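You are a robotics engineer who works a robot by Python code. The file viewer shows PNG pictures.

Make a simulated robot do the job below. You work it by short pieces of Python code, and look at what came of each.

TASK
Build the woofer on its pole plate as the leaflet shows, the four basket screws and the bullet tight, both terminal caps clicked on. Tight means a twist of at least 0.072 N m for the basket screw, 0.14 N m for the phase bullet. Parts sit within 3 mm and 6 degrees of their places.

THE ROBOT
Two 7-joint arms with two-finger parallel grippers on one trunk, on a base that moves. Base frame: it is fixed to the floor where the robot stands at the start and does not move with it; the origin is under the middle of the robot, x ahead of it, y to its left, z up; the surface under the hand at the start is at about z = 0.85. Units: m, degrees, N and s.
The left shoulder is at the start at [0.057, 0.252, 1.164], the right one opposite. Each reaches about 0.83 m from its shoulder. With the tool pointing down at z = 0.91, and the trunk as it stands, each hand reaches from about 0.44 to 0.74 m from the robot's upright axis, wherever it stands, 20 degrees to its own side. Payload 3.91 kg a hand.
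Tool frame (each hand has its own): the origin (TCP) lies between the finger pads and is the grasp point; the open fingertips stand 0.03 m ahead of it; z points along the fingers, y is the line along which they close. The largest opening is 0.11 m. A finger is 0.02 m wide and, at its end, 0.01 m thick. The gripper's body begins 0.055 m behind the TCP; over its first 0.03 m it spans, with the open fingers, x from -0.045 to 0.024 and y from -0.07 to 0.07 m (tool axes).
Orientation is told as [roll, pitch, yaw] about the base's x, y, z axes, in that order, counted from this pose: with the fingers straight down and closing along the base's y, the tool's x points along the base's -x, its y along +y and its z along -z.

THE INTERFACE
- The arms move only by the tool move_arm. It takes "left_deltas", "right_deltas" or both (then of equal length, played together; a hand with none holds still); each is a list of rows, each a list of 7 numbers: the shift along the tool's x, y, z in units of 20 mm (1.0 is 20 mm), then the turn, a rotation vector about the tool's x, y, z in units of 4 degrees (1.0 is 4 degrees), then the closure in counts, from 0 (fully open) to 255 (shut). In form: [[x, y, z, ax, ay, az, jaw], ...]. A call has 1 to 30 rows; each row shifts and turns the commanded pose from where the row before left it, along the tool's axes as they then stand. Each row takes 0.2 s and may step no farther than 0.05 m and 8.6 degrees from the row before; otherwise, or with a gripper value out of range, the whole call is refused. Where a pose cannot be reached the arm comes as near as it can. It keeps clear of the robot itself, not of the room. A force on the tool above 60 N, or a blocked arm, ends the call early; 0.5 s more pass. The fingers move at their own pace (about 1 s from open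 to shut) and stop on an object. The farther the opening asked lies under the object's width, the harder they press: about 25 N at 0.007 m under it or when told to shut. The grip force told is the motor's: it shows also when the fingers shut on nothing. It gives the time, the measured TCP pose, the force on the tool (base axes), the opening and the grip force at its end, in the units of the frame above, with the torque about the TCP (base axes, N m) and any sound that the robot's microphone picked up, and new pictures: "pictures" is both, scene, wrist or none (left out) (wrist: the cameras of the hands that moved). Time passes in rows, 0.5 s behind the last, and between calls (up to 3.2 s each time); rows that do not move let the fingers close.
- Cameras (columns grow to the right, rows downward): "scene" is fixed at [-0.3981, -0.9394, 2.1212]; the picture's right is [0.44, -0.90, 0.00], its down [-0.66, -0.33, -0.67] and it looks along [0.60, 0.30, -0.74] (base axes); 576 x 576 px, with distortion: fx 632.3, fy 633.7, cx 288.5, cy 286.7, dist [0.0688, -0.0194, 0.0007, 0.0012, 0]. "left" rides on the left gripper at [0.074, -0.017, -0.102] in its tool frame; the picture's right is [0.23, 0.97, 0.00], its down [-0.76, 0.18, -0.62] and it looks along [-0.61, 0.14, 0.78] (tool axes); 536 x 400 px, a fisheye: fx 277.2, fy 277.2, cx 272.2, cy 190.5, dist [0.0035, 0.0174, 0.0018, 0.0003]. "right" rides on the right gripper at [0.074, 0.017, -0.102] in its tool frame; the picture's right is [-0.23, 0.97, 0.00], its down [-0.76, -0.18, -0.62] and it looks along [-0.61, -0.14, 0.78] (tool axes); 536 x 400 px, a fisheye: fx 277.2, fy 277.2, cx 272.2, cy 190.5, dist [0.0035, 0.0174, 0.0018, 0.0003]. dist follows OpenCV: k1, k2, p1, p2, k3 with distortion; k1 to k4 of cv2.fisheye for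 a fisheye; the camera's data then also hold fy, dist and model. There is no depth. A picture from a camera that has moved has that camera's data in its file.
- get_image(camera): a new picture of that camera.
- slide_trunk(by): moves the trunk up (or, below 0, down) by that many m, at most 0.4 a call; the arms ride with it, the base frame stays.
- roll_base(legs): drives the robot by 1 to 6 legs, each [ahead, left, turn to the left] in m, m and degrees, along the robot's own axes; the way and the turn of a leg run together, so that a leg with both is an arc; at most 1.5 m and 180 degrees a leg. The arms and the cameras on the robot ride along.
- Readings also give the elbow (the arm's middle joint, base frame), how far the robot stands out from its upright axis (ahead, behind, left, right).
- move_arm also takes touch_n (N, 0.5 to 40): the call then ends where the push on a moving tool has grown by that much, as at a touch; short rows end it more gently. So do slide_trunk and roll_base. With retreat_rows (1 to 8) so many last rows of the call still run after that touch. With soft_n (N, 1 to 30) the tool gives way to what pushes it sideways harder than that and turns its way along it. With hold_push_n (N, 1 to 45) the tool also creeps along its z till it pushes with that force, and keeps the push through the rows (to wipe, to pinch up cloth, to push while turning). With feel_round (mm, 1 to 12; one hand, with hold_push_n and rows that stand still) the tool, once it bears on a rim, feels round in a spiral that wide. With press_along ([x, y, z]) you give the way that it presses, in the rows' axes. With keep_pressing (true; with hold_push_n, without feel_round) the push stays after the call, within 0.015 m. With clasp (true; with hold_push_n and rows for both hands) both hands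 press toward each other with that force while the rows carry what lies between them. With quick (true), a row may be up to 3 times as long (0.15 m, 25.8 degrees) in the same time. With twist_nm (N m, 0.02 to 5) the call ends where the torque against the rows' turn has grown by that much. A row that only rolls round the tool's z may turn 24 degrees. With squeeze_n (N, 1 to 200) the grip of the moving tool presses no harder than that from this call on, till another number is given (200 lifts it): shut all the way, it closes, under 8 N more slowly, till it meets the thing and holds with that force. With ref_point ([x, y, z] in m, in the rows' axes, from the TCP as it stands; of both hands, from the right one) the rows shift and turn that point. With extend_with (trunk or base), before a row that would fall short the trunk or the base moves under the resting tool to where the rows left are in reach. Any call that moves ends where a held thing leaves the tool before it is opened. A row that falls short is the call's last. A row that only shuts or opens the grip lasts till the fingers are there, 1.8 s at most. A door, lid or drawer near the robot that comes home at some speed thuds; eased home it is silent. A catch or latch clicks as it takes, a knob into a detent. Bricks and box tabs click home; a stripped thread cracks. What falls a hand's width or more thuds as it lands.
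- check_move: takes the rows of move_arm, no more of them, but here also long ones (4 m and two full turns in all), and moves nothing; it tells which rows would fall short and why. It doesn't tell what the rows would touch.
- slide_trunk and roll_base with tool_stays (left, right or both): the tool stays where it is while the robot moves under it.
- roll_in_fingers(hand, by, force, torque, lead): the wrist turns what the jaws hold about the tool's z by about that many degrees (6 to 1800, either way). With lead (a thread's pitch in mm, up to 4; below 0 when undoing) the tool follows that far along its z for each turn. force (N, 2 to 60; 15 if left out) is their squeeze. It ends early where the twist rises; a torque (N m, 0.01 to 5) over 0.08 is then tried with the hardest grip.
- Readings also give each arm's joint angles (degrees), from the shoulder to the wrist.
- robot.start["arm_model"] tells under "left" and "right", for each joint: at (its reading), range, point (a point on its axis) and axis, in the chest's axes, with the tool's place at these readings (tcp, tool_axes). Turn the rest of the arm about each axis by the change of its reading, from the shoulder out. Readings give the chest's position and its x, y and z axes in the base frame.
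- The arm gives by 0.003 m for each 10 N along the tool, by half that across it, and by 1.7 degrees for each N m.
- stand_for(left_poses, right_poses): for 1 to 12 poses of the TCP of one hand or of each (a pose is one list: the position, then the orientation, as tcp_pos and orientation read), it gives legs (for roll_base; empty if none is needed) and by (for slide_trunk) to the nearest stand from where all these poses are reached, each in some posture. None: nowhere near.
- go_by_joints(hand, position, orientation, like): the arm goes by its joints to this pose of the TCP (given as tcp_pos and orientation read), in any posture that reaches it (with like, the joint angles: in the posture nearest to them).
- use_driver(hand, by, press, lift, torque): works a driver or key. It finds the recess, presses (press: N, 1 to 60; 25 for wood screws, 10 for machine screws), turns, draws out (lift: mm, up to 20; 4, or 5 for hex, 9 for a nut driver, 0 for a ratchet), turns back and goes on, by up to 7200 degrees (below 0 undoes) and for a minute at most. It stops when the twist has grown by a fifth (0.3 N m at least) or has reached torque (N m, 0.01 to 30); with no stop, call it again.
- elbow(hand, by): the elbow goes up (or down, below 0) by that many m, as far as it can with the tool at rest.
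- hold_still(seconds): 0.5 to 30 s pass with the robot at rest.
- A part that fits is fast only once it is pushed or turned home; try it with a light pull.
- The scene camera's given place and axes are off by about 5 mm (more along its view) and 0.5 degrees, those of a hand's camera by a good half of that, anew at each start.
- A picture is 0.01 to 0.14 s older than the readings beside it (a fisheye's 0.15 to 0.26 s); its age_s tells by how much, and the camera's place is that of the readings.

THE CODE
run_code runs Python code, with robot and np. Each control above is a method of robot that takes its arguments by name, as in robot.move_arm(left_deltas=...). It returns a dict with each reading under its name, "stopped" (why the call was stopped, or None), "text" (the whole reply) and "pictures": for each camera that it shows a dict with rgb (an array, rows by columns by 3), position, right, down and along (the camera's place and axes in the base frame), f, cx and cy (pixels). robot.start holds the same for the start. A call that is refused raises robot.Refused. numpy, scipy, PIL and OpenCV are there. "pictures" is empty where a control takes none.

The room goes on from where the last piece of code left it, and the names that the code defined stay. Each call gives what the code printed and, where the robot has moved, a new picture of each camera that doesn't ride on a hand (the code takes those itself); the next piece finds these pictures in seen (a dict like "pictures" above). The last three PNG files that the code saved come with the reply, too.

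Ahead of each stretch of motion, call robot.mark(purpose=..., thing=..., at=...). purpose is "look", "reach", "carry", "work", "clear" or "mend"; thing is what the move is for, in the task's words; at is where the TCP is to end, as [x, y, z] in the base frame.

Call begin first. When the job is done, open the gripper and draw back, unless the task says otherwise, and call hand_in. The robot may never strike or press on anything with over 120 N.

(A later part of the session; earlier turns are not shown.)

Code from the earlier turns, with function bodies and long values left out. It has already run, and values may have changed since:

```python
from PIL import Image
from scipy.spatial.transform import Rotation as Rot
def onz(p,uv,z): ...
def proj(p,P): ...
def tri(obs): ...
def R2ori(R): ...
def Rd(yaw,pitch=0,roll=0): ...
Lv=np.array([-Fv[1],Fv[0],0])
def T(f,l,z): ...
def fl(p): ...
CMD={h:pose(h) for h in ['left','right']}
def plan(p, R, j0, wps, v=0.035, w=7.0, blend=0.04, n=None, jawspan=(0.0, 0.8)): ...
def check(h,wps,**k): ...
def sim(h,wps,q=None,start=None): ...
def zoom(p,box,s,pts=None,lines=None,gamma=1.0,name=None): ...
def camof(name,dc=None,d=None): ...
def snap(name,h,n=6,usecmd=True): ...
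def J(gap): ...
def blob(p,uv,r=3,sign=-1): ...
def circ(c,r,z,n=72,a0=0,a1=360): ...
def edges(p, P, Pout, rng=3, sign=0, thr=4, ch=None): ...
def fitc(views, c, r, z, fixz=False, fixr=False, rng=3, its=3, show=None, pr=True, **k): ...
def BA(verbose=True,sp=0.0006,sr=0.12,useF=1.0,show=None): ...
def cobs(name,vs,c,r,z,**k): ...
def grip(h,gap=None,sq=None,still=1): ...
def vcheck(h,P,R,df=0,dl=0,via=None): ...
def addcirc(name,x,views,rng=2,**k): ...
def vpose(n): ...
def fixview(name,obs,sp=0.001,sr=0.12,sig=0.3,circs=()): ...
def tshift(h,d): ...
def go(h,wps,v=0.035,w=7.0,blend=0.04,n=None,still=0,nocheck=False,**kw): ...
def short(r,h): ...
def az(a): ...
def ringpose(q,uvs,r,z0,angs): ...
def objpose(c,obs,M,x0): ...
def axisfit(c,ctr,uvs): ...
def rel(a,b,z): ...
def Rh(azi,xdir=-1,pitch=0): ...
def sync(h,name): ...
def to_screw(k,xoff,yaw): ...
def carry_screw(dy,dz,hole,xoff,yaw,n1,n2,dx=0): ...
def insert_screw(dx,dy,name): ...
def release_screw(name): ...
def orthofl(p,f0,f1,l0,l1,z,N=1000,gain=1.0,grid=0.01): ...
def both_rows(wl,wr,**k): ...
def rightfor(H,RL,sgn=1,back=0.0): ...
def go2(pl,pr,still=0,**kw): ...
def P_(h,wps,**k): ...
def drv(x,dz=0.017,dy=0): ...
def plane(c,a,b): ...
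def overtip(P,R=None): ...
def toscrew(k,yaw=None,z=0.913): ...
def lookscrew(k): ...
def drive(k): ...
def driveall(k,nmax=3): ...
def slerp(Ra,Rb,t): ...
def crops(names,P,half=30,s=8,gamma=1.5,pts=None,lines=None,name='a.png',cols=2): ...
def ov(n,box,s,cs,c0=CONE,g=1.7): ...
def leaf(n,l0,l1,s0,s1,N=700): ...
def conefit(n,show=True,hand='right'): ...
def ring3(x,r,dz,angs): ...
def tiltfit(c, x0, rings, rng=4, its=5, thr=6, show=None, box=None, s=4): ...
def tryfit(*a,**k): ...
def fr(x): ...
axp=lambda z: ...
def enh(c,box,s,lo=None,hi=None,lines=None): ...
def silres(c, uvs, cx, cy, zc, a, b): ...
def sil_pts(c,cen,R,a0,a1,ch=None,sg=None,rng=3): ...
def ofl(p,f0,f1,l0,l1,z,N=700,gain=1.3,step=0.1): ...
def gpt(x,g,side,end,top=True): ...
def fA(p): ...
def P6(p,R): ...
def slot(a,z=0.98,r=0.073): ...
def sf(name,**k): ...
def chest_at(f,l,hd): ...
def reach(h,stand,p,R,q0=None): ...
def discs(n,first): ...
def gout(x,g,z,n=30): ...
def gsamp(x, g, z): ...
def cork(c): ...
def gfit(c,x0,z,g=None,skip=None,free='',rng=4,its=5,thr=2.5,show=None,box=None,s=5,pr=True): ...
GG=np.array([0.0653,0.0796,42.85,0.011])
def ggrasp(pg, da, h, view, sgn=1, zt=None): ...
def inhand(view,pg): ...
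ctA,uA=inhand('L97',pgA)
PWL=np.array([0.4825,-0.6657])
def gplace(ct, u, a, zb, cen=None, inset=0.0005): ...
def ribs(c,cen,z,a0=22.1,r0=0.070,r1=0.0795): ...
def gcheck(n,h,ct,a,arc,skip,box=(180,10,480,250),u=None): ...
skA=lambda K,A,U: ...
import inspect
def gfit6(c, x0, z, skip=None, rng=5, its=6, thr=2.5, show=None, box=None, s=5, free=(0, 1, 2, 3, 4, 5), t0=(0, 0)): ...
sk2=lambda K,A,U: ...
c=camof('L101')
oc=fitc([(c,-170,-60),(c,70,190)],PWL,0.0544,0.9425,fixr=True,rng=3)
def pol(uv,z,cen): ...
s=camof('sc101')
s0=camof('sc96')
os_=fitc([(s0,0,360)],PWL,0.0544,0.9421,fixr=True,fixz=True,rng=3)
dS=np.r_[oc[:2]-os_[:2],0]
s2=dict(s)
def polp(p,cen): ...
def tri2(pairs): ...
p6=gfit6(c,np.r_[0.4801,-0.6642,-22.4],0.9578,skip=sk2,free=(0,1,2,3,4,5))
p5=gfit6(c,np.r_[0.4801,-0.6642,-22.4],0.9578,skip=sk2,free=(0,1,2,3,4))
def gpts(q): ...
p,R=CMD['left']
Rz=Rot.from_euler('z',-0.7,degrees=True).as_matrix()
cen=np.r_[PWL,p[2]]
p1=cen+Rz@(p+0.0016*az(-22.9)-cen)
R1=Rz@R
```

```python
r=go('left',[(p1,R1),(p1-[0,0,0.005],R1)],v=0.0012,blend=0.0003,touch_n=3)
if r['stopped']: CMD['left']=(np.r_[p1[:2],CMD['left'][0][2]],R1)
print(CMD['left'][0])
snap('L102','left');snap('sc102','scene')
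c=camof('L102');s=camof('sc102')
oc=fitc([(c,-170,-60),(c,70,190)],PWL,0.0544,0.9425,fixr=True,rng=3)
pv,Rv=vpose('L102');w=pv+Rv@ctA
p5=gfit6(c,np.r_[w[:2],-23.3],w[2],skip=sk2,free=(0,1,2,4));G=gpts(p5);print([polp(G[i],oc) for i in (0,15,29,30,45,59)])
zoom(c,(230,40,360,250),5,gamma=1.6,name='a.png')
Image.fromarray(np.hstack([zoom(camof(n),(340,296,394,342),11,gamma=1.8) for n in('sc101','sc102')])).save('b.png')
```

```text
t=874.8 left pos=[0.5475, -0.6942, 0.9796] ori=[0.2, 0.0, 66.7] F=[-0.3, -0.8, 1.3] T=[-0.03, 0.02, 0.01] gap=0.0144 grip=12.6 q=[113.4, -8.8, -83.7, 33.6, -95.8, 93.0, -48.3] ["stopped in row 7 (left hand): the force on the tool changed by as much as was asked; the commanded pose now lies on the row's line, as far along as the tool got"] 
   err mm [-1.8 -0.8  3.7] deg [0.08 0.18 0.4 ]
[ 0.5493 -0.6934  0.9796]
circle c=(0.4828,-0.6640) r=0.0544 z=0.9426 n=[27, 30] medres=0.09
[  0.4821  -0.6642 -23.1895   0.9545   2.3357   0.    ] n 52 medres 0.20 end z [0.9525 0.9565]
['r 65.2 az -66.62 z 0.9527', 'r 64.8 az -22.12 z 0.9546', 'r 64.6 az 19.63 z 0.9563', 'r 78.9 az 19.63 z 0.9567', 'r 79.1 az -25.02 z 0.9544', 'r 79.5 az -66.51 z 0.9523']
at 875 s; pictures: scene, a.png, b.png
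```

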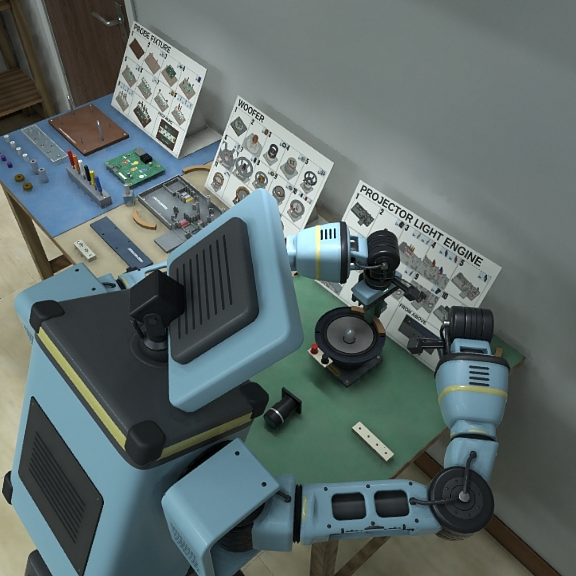

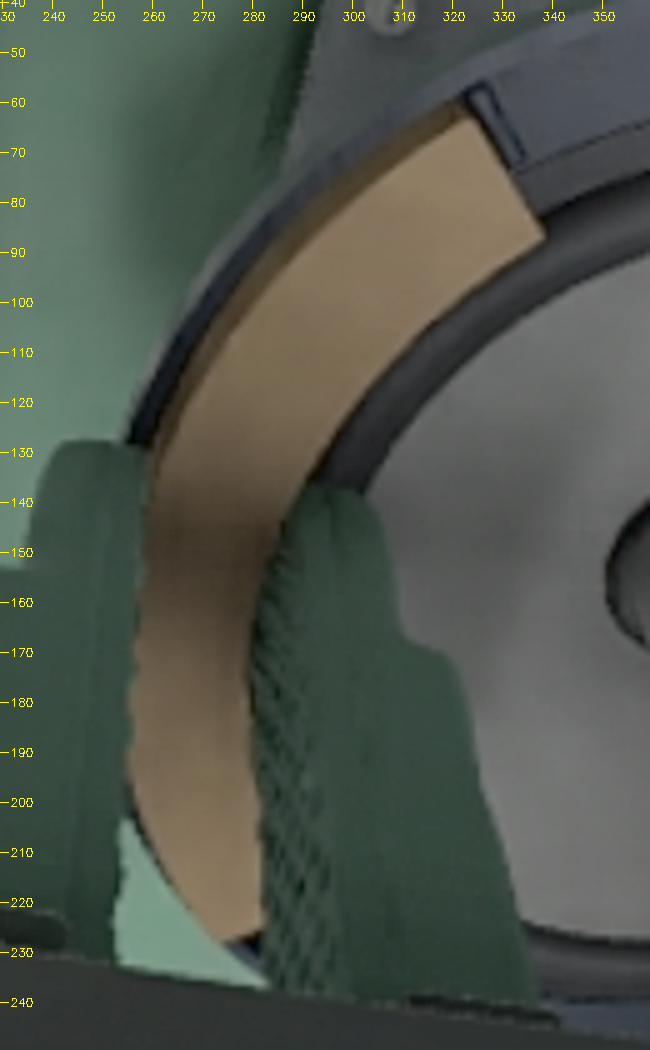

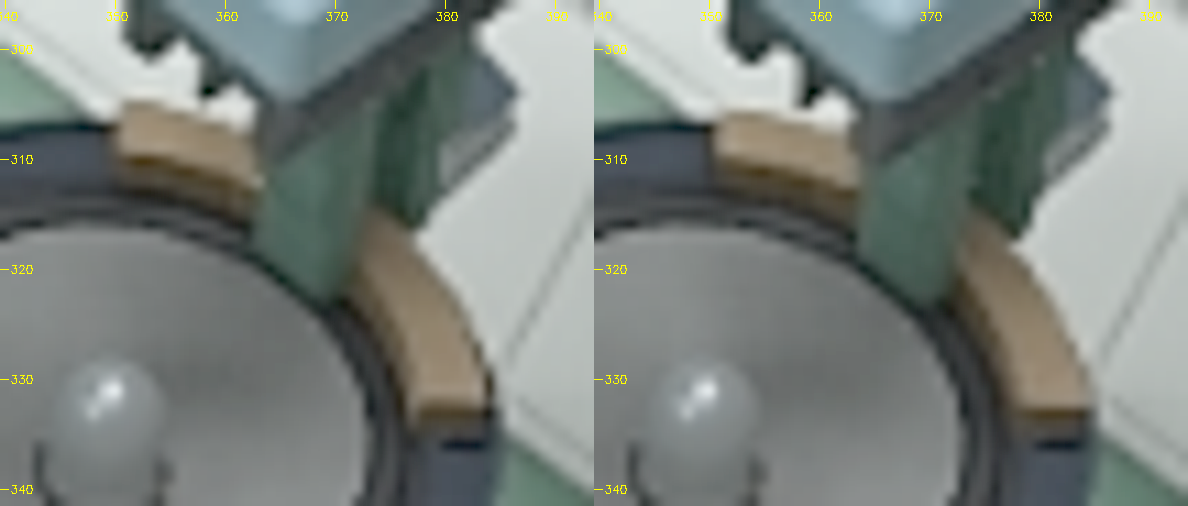

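```python
Image.fromarray(np.hstack([zoom(c,(305,45,350,95),12,gamma=1.8),zoom(c,(250,195,295,245),12,gamma=1.8)])).save('a.png')
Image.fromarray(np.hstack([zoom(s,(344,300,364,320),26,gamma=1.8),zoom(s,(370,322,390,342),26,gamma=1.8)])).save('b.png')
dS=np.r_[oc[:2]-os_[:2],0];s2=dict(s);s2['position']=np.array(s['position'])+dS
# subpixel edges of the cork in the scene picture
I=cork(s);I1=cork(camof('sc101'))
np.set_printoptions(linewidth=200)
print(np.round(I[303:315,348:355]).astype(int));print(np.round(I1[303:315,348:355]).astype(int))
```

```text
[[45 45 47 48 49 49 49]
 [47 46 46 48 51 51 51]
 [43 48 49 48 51 53 54]
 [22 32 38 41 43 44 44]
 [ 1  7 16 33 45 48 47]
 [ 1  4 13 34 48 51 51]
 [ 3  5 12 30 44 48 49]
 [ 3  4  8 19 28 33 36]
 [ 3  4  6 12 17 19 21]
 [ 3  3  5  8 12 13 14]
 [ 3  3  4  5  7  8 10]
 [ 5  5  5  5  5  6  6]]
[[44 45 47 50 51 51 51]
 [46 47 48 49 53 54 53]
 [43 50 47 41 42 43 46]
 [22 35 39 41 45 47 46]
 [ 3 11 24 41 49 51 50]
 [ 3  8 23 42 49 51 52]
 [ 4  9 20 35 42 44 46]
 [ 4  7 15 21 23 25 27]
 [ 4  6 11 15 16 17 18]
 [ 4  4  7  9 11 12 13]
 [ 3  3  4  4  5  5  6]
 [ 5  5  5  4  4  4  4]]
at 875 s; pictures: a.png, b.png
```

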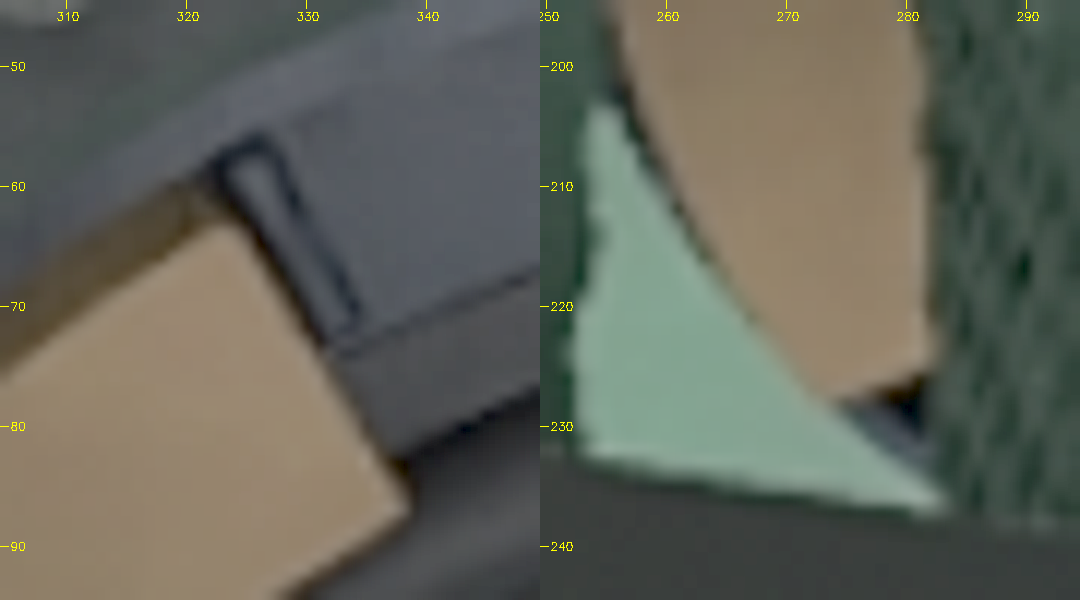

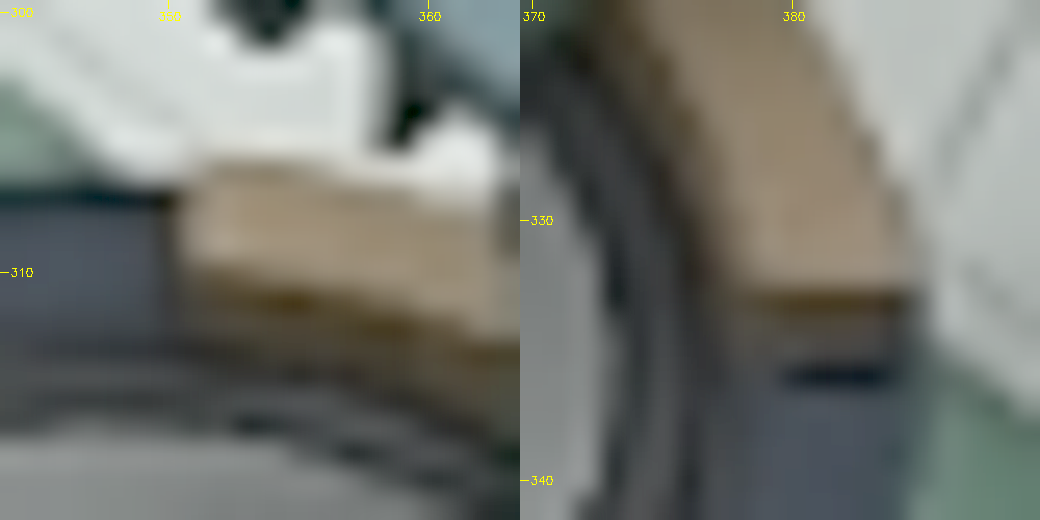

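```python
robot.mark(purpose='clear',thing='gasket segment',at=[float(x) for x in CMD['left'][0]])
grip('left',0.021,still=1)
snap('L103','left');snap('sc103','scene')
c=camof('L103');s=camof('sc103')
oc=fitc([(c,-170,-60),(c,70,190)],PWL,0.0544,0.9425,fixr=True,rng=3)
p5=gfit6(c,np.r_[oc[:2],-23.0],oc[3]+0.011,skip=sk2,free=(0,1,2,4));G=gpts(p5);print([polp(G[i],oc) for i in (0,15,29,30,45,59)])
p5=gfit6(c,np.r_[oc[:2],-23.0],oc[3]+0.011,skip=sk2,free=(0,1,2,3,4));G=gpts(p5);print([polp(G[i],oc) for i in (0,15,29,30,45,59)])
zoom(c,(215,40,360,250),5,gamma=1.6,name='a.png')
Image.fromarray(np.hstack([zoom(camof(n),(340,296,394,342),11,gamma=1.8) for n in('sc102','sc103')])).save('b.png')
print(np.round(cork(s)[303:315,348:355]).astype(int))
```

```text
t=875.6 left pos=[0.5474, -0.6943, 0.9796] ori=[0.3, -0.1, 66.3] F=[0.6, -0.9, 0.3] T=[-0.01, 0.02, 0.0] gap=0.0215 grip=0.0 q=[113.4, -8.8, -83.7, 33.6, -95.8, 93.0, -48.6] ['left_mean force: [-0.06, 0.08, 0.17]'] 
circle c=(0.4822,-0.6643) r=0.0544 z=0.9429 n=[27, 30] medres=0.09
[  0.4817  -0.664  -23.2815   0.9539   1.9373   0.    ] n 53 medres 0.18 end z [0.9522 0.9555]
['r 64.8 az -66.39 z 0.9524', 'r 64.7 az -21.71 z 0.9539', 'r 64.9 az 19.95 z 0.9554', 'r 79.2 az 19.88 z 0.9557', 'r 79.0 az -24.70 z 0.9538', 'r 79.1 az -66.34 z 0.9520']
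[  0.4815  -0.6653 -22.6335   0.956    0.1615   0.    ] n 52 medres 0.20 end z [0.9558 0.9561]
['r 66.0 az -66.36 z 0.9558', 'r 65.1 az -22.20 z 0.9560', 'r 64.3 az 19.55 z 0.9561', 'r 78.6 az 19.67 z 0.9561', 'r 79.4 az -24.98 z 0.9560', 'r 80.3 az -66.20 z 0.9558']
[[44 45 46 48 48 49 48]
 [46 46 45 47 50 50 50]
 [42 48 48 48 52 54 53]
 [21 33 37 41 43 46 47]
 [ 2  7 15 32 44 48 48]
 [ 1  4 12 33 48 52 52]
 [ 3  5 13 33 47 51 52]
 [ 4  5 10 25 36 39 42]
 [ 4  5  7 14 20 23 24]
 [ 4  4  6 10 14 16 17]
 [ 4  4  6  8 11 12 13]
 [ 6  5  6  6  7  8  8]]
at 876 s; pictures: scene, a.png, b.png
```

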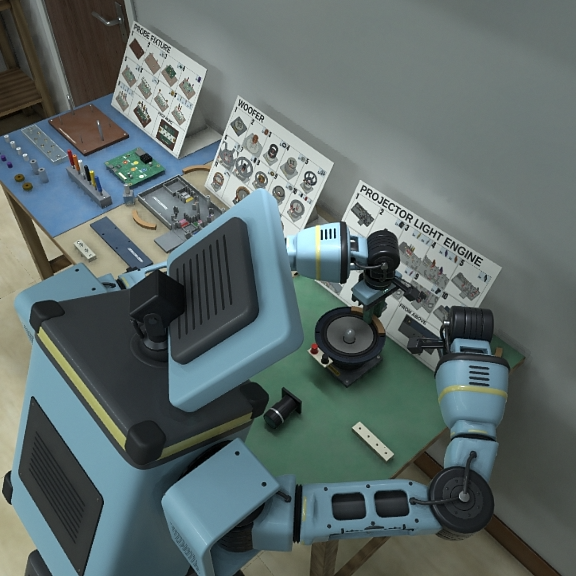

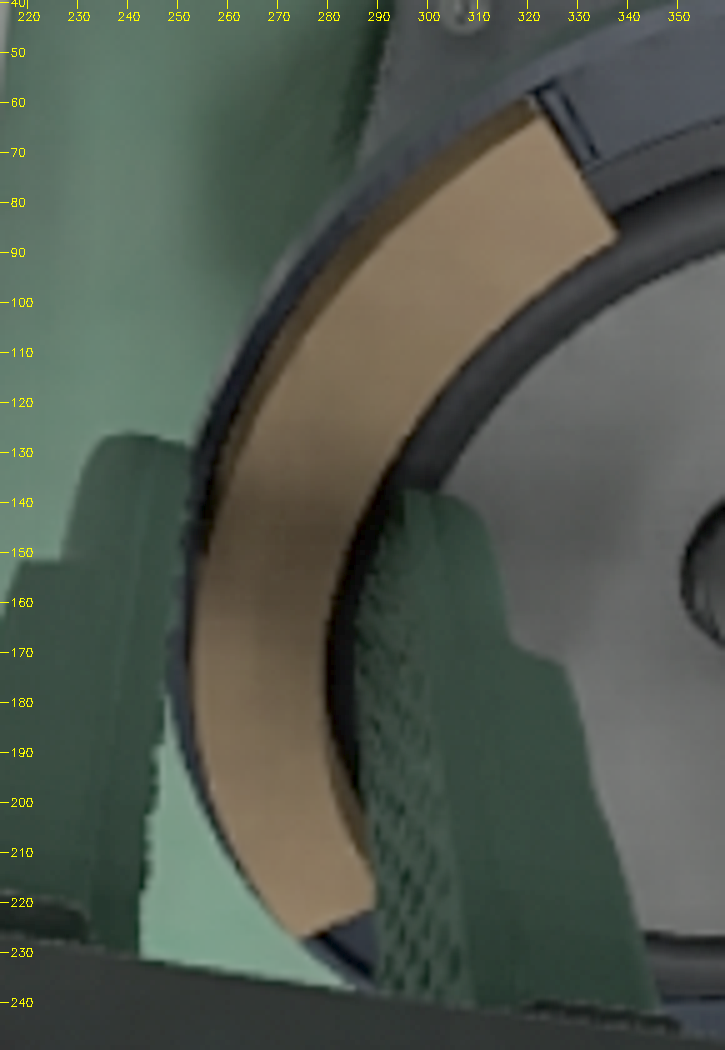

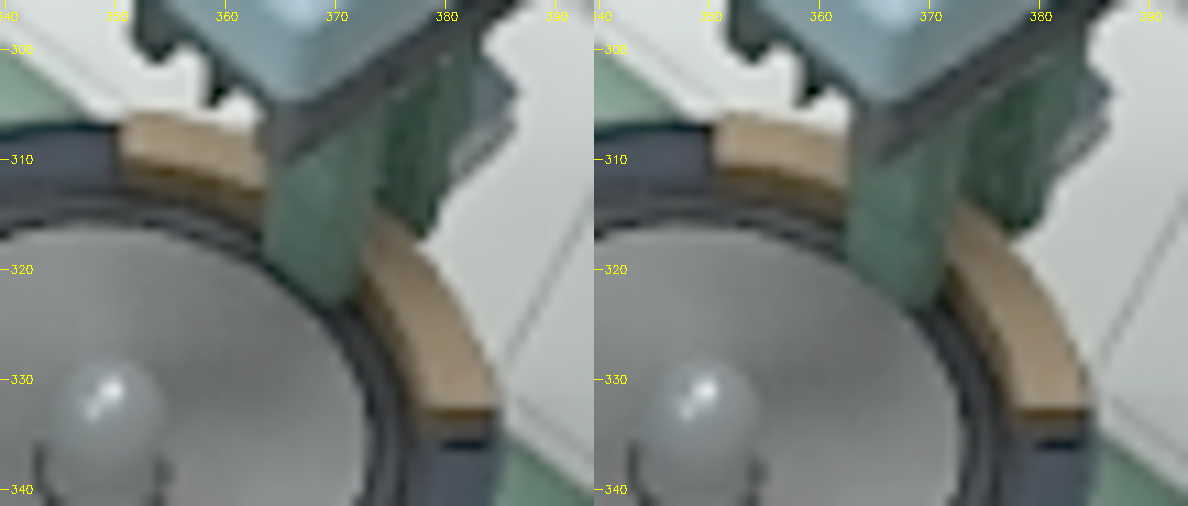

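```python
p,R=CMD['left'];RB=Rd(67.3)
pB=T(0.578,0.325,0.93)
w=[(p+[0,0,0.045],R,J(0.021)),(T(0.60,0.27,1.0),RB,J(0.030)),(pB,RB,J(0.030))]
sim('left',w);check('left',w,v=0.045)
```

```text
[118. -10. -82.  31. -95.  96. -50.] 0.0001
   [ 111.   75.  -79.   58.  -95.   96. -107.] 0.0
   [ 103.   73.  -81.   44.  -91.   86. -120.] 0.0
left 21 every row is in reach
at 876 s; pictures: scene
```

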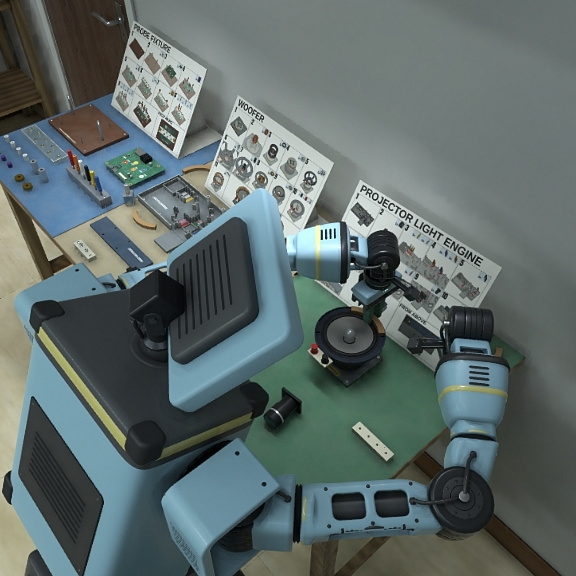

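```python
w=[(p+[0,0,0.048],R,J(0.021)),(T(0.59,0.29,1.015),RB,J(0.030)),(pB,RB,J(0.030))]
robot.mark(purpose='reach',thing='gasket segment',at=[float(x) for x in pB])
go('left',w,v=0.045,still=2)
snap('L104','left');c=camof('L104')
zoom(c,(0,0,536,400),2,gamma=1.3,name='a.png')
```

```text
t=880.5 left pos=[0.6553, 0.0777, 0.9309] ori=[0.1, 0.2, 67.2] F=[-0.3, 0.6, -0.4] T=[-0.01, -0.01, 0.0] gap=0.0303 grip=0.0 q=[103.5, 73.9, -81.6, 44.5, -90.4, 86.5, -119.5] ['left_mean force: [-0.06, 0.02, 0.07]'] 
   err mm [-3.3  0.9  0.9] deg [-0.15  0.17 -0.1 ]
at 881 s; pictures: scene, a.png
```

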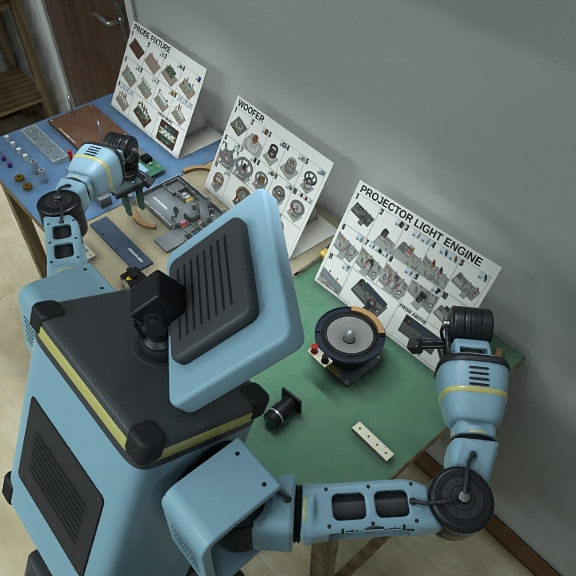

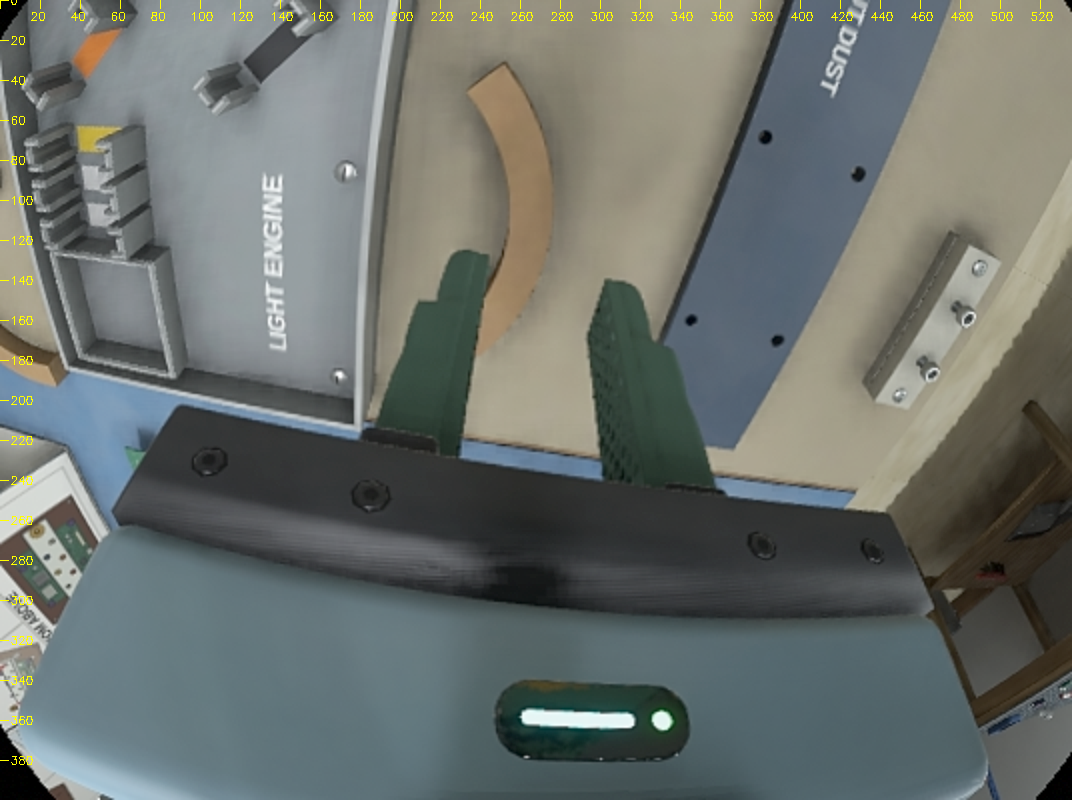

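```python
e1=onz(c,np.array([243,38.5]),0.8605);m=onz(c,np.array([265.5,105.]),0.8605);print(fl(e1),fl(m))
best=None
x0=np.r_[m[:2]-0.0724*az(163)[:2],163]
print(proj(c,gout(x0,GG,0.8605))[[0,29,30,59]])
skB=lambda K,A,U:(U[:,0]<246)&(U[:,1]>122)
pB_=gfit(c,x0,0.8605,skip=skB,rng=7,its=8,show='a.png',box=(210,20,300,200))
pB_=gfit(c,pB_[:3],0.8605,skip=skB,show='a.png',box=(210,20,300,200))
gfit(c,pB_[:3],0.8605,skip=skB,free='z')
print(fl(np.r_[pB_[:2],0]+0.0724*az(pB_[2])))
```

```text
[0.604  0.2749] [0.5812 0.3154]
[[225.6676 157.7576]
 [233.6891  34.7102]
 [252.7914  20.6854]
 [238.9126 169.8801]]
gasket [  0.7291   0.0523 205.5703   0.8605   0.0653   0.0796  42.85  ] n 44 ends 2 medres 0.11
gasket [  0.7291   0.0522 204.588    0.8605   0.0653   0.0796  42.85  ] n 45 ends 3 medres 0.12
gasket [  0.7293   0.0526 205.17     0.8584   0.0653   0.0796  42.85  ] n 44 ends 2 medres 0.11
[0.6034 0.2763]
at 881 s; pictures: a.png
```

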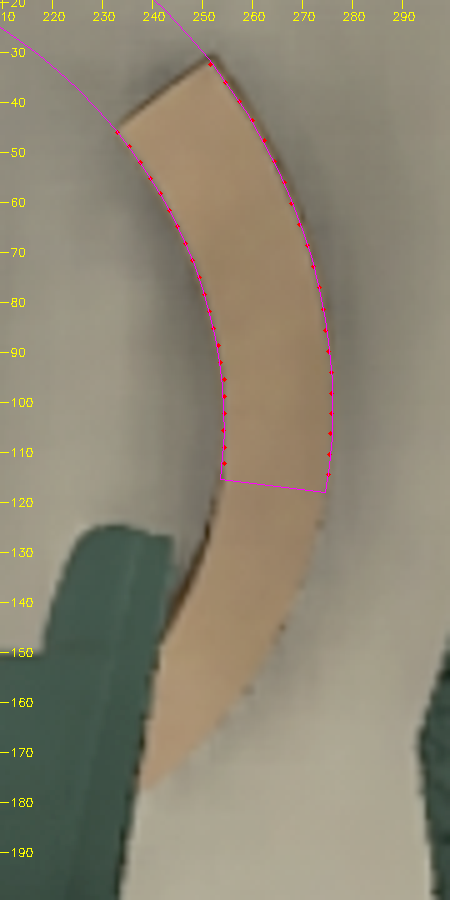

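```python
d=e1[:2]-pB_[:2];a0=np.degrees(np.arctan2(d[1],d[0]))%360-42.85;print(a0)
pB_=gfit(c,np.r_[pB_[:2],a0],0.8605,skip=skB,show='a.png',box=(210,20,300,200))
gfit(c,pB_[:3],0.8605,skip=skB,free='z');gfit(c,pB_[:3],0.8605,skip=skB,free='g')
print(fl(np.r_[pB_[:2],0]+0.0724*az(pB_[2])))
gp,gR=ggrasp(pB_,0,'left','L104',sgn=-1);print(gp,R2ori(gR),CMD['left'][0])
```

```text
162.83231688021692
gasket [  0.7291   0.0522 163.1747   0.8605   0.0653   0.0796  42.85  ] n 77 ends 10 medres 0.21
gasket [  0.7292   0.0528 163.4983   0.8591   0.0653   0.0796  42.85  ] n 77 ends 10 medres 0.11
gasket [  0.7318   0.0536 149.4021   0.8605   0.0683   0.0825  56.645 ] n 36 ends 10 medres 0.10
[0.5805 0.3222]
[0.6618 0.0727 0.8857] [ 0.     0.    73.248] [0.6586 0.0768 0.93  ]
at 881 s; pictures: a.png
```

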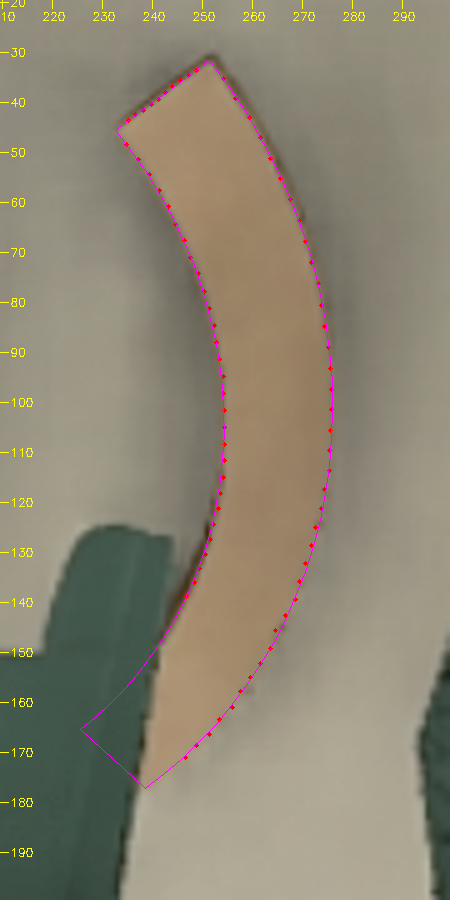

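```python
robot.mark(purpose='reach',thing='gasket segment',at=[float(x) for x in gp])
go('left',[(gp+[0,0,0.018],gR),(gp,gR)],v=0.012,blend=0.01,still=1)
grip('left',None,sq=12,still=2)
snap('L105','left');c=camof('L105')
pv,Rv=vpose('L105');print(pv)
skB2=lambda K,A,U:(abs(A)<14)|((K=='i')&(A<0))|((K=='e')&(A<0))
pB2=gfit(c,pB_[:3],0.8605,skip=skB2,show='a.png',box=(200,20,320,240),s=4)
gfit(c,pB2[:3],0.8605,skip=skB2,free='z')
ctB,uB=inhand('L105',pB2)
```

```text
t=882.1 left pos=[0.6591, 0.0714, 0.8851] ori=[0.2, -0.3, 73.2] F=[-0.5, -0.8, 0.0] T=[-0.01, 0.0, 0.02] gap=0.0303 grip=0.1 q=[97.7, 71.7, -81.9, 42.4, -88.1, 80.8, -113.7]  
   err mm [-2.7 -1.3 -0.6] deg [ 0.34  0.1  -0.05]
t=883.9 left pos=[0.6594, 0.0713, 0.885] ori=[0.1, 0.0, 73.2] F=[-0.8, -0.3, -0.2] T=[0.0, 0.0, 0.03] gap=0.0142 grip=10.6 q=[97.6, 71.6, -81.7, 41.9, -87.9, 80.9, -114.1] ['left_mean force: [-0.08, 0.03, 0.22]'] 
[0.6602 0.0724 0.8859]
gasket [  0.7289   0.0517 162.7123   0.8605   0.0653   0.0796  42.85  ] n 40 ends 10 medres 0.11
gasket [  0.7289   0.0521 162.8628   0.8593   0.0653   0.0796  42.85  ] n 40 ends 10 medres 0.11
in hand centre [-0.     -0.0718  0.0253] mid dir (tool) 90.48
at 884 s; pictures: scene, a.png
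```

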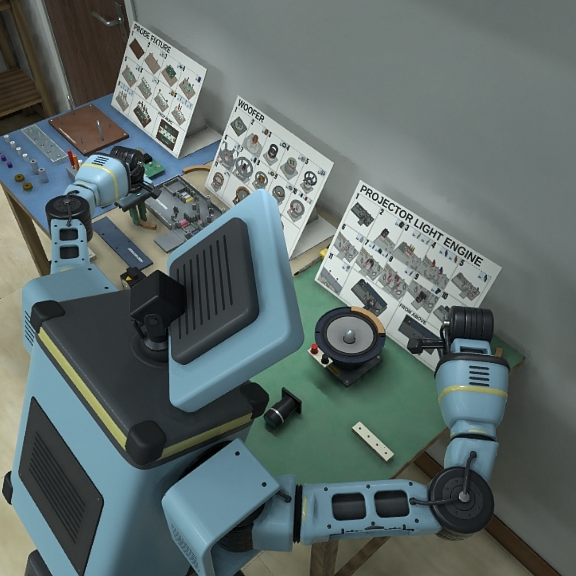

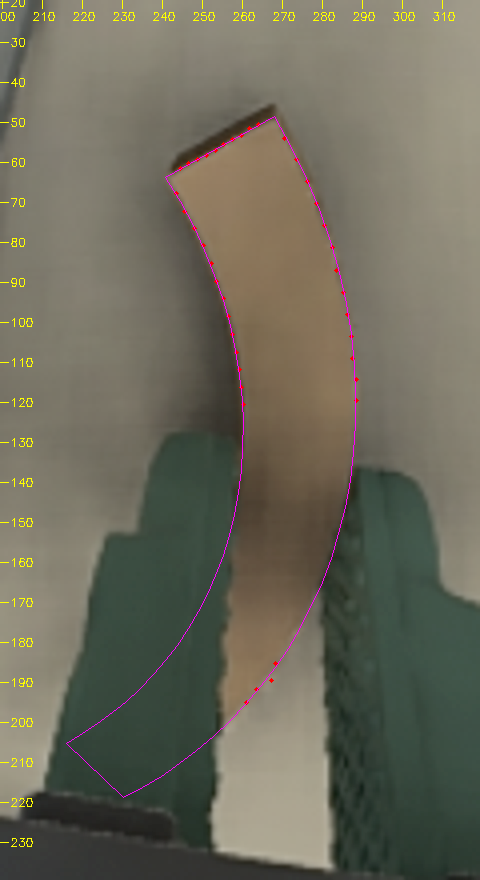

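```python
p,R=CMD['left']
pp,pR=gplace(ctB,uB,157.1,0.9425+0.016,cen=np.array([0.4835,-0.6645]),inset=0.0)
print(pp,R2ori(pR))
w=[(p+[0,0,0.06],R),(T(0.585,0.22,1.0),R),(pp+[0,0,0.035]+0.08*Lv,pR),(pp+[0,0,0.035],pR),(pp,pR)]
sim('left',w);check('left',w,v=0.042)
```

```text
[ 0.4171 -0.6371  0.9948] [ 0.      0.     67.5794]
   [ 106.   73.  -81.   44.  -92.   89. -113.] 0.0001
   [110.  81. -79.  76. -92.  96. -89.] 0.0
   [115.  23. -80.  97. -88. 100. -15.] 0.0002
   [116.  10. -81.  87. -89.  99. -12.] 0.0001
   [113.  10. -83.  87. -92.  96. -12.] 0.0001
left 22 every row is in reach
at 884 s; pictures: scene
```

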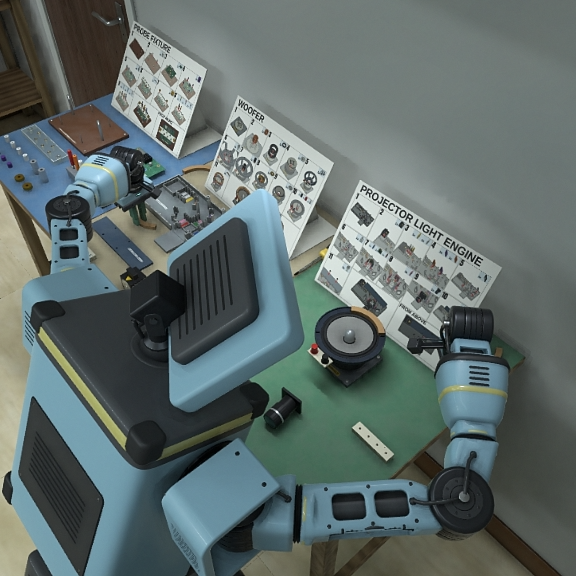

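```python
robot.mark(purpose='carry',thing='gasket segment',at=[float(x) for x in pp-[0,0,0.016]])
go('left',w,v=0.038,still=2)
snap('L106','left');snap('sc106','scene');c=camof('L106')
zoom(c,(60,0,420,260),3,gamma=1.5,name='a.png')
```

```text
t=889.4 left pos=[0.4163, -0.6391, 0.9958] ori=[0.5, 0.1, 67.8] F=[0.3, 0.7, -0.3] T=[0.02, 0.0, -0.01] gap=0.0142 grip=11.2 q=[113.1, 9.9, -83.2, 87.4, -91.4, 96.4, -12.0] ['left_mean force: [0.04, -0.31, -0.28]'] 
   err mm [-0.8 -2.   1. ] deg [0.1  0.5  0.22]
at 889 s; pictures: scene, a.png
```

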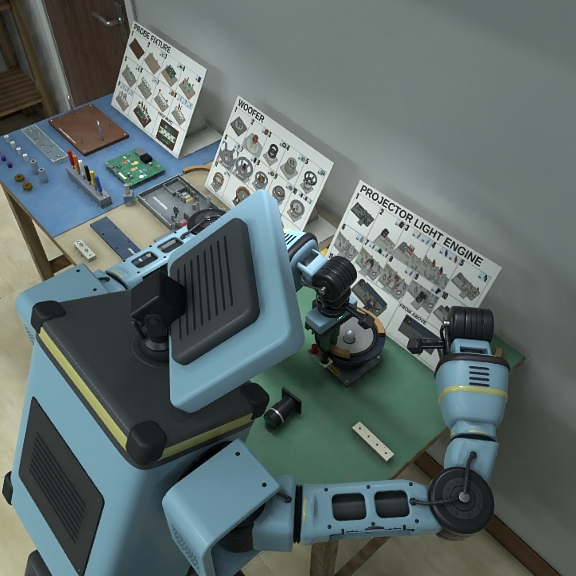

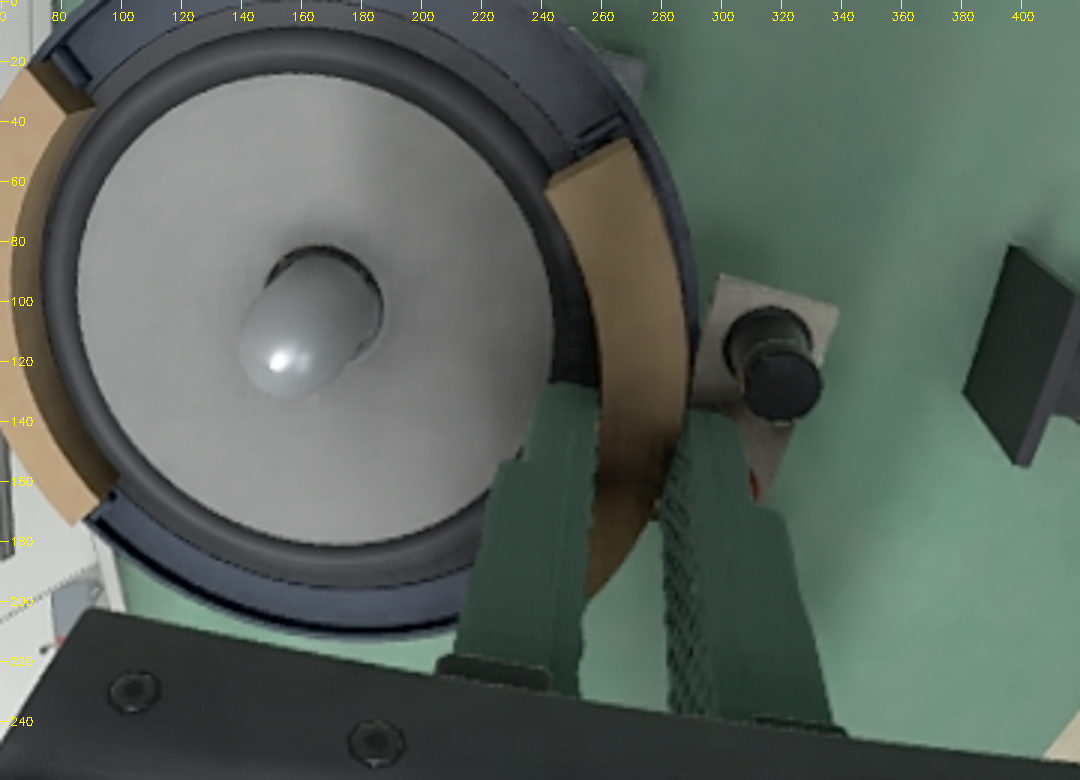

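```python
oc=fitc([(c,-180,90),(c,170,180)],PWL,0.0544,0.9425,fixr=True,rng=4)
oc=fitc([(c,-190,100)],oc[:2],0.0544,oc[3],fixr=True,rng=2)
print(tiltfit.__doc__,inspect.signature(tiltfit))
pv,Rv=vpose('L106');w_=pv+Rv@ctB;print(w_)
skB3=lambda K,A,U:(abs(A)<14)|((K=='i')&(A<0))|((K=='e')&(A<0))|(A<-22)
pg=gfit6(c,np.r_[w_[:2],157.3],w_[2],skip=skB3,free=(0,1,2),show='a.png',box=(225,25,305,205))
d=np.r_[pg[:2]-oc[:2],0];print('radial %.2f tang %.2f'%(1000*d@az(157.1),1000*d@az(247.1)),'bottom',pg[3]-0.011-oc[3])
G=gpts(pg);print([polp(G[i],oc) for i in (0,15,29,30,45,59)])
pg2=gfit6(c,pg[:3],w_[2],skip=skB3,free=(0,1,2,3))
G=gpts(pg2);print([polp(G[i],oc) for i in (0,15,29,30,45,59)])
pA=gfit6(c,np.r_[oc[:2],-23.0],oc[3]+0.011,free=(0,1,2),skip=lambda K,A,U:(K=='i')|((K=='e')&(A<0)),show='b.png',box=(30,10,130,190))
G=gpts(pA);print([polp(G[i],oc) for i in (0,15,29,30,45,59)])
zoom(c,(235,25,285,70),16,gamma=1.9,name='c.png',lines=ribs(c,oc,oc[3]+0.0035))
```

```text
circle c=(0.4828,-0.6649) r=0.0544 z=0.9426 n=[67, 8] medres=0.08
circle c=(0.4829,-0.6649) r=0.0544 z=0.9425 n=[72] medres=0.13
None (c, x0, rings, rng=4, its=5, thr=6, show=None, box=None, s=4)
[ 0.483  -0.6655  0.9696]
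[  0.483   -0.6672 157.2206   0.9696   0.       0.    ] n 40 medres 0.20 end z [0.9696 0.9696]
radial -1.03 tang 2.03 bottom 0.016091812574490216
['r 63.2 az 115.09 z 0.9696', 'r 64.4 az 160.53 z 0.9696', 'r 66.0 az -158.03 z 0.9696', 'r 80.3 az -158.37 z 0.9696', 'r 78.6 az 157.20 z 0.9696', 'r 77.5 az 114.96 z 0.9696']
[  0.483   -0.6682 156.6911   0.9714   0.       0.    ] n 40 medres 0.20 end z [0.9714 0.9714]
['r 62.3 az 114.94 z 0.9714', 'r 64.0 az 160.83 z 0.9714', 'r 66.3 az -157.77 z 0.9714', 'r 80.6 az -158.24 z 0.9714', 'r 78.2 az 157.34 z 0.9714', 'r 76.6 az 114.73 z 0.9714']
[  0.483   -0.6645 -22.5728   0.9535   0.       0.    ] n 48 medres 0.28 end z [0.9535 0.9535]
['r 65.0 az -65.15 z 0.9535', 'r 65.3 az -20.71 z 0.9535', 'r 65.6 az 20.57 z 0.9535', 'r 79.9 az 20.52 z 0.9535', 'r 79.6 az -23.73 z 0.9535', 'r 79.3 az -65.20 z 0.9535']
at 889 s; pictures: a.png, b.png, c.png
```

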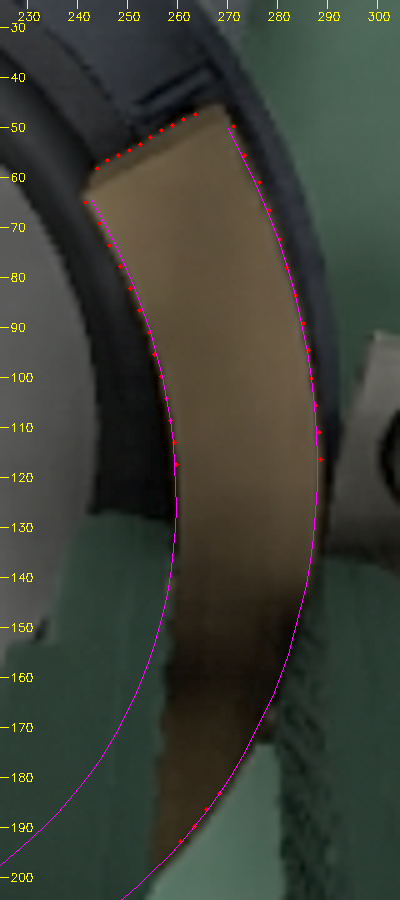

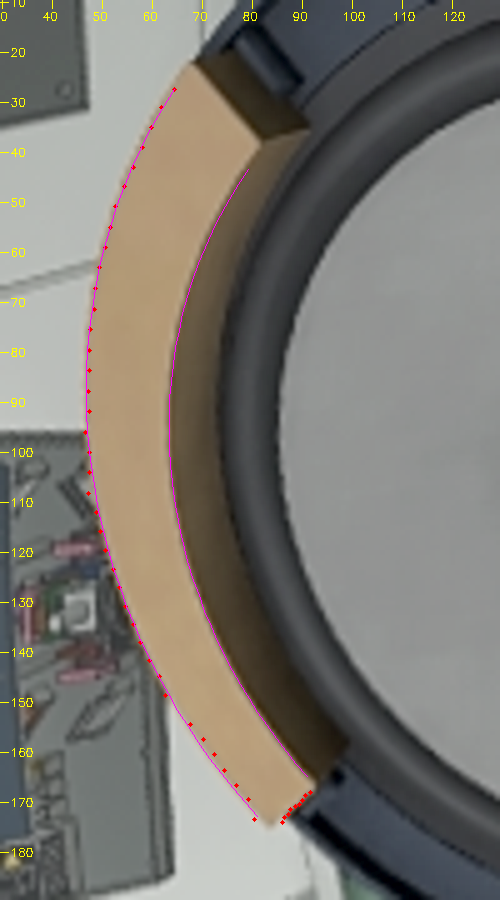

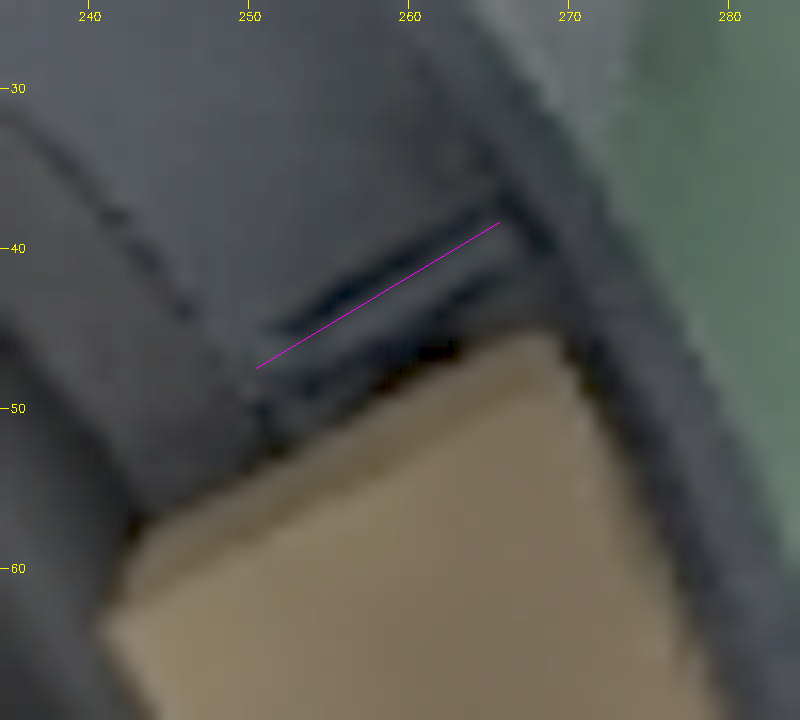

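```python
def gcorr(view,h,ct,u,oc,amid,inset=0.0002,dz=0.0):
    pv,Rv=vpose(view);w=pv+Rv@ct;m=Rv@u;a=np.degrees(np.arctan2(m[1],m[0]));da=(amid-a+180)%360-180
    d=np.r_[w[:2]-oc[:2],0];print('now: radial %.2f tang %.2f az %.2f bottom %.1f'%(1000*d@az(amid),1000*d@az(amid+90),a,1000*(w[2]-0.011-oc[3])))
    Rz=Rot.from_euler('z',da,degrees=True).as_matrix();tgt=np.r_[oc[:2]-inset*az(amid)[:2],w[2]]
    pn=tgt+Rz@(pv-w);p,R=CMD[h];dp=pn-pv;dp[2]=dz
    print('shift mm',np.round(dp*1000,2),'turn',round(da,2));return p+dp,Rz@R
p1,R1=gcorr('L106','left',ctB,uB,oc,157.5,dz=-0.0105)
p0=CMD['left'][0]
r=go('left',[(np.r_[p1[:2],p0[2]-0.003],R1),(p1,R1)],v=0.004,blend=0.001,still=2,touch_n=3)
snap('L107','left');snap('sc107','scene');c=camof('L107')
oc=fitc([(c,-190,95)],oc[:2],0.0544,oc[3],fixr=True,rng=3)
gcorr('L107','left',ctB,uB,oc,157.5)
pv,Rv=vpose('L107');w_=pv+Rv@ctB;m=Rv@uB
zoom(c,(200,10,360,230),4,gamma=1.6,name='a.png',lines=[proj(c,gout(np.r_[w_[:2],np.degrees(np.arctan2(m[1],m[0]))],GG,w_[2]))]+ribs(c,oc,oc[3]+0.0035))
zoom(camof('sc107'),(295,300,395,380),9,gamma=1.6,name='b.png')
```

```text
now: radial -0.36 tang 0.52 az 157.18 bottom 16.1
shift mm [ -0.1    0.17 -10.5 ] turn 0.32
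t=891.0 left pos=[0.4149, -0.6374, 0.9845] ori=[0.5, 0.2, 67.7] F=[-0.2, -0.2, -0.3] T=[0.01, -0.01, 0.02] gap=0.0142 grip=11.3 q=[112.2, 10.1, -83.9, 87.7, -92.3, 95.5, -11.9] ['left_mean force: [0.34, -0.19, 0.57]'] 
   err mm [-2.1 -0.4  0.2] deg [ 0.    0.54 -0.2 ]
circle c=(0.4826,-0.6639) r=0.0544 z=0.9428 n=[71] medres=0.10
now: radial 0.01 tang 0.74 az 157.29 bottom 5.3
shift mm [0.38 0.36 0.  ] turn 0.21
at 891 s; pictures: scene, a.png, b.png
```

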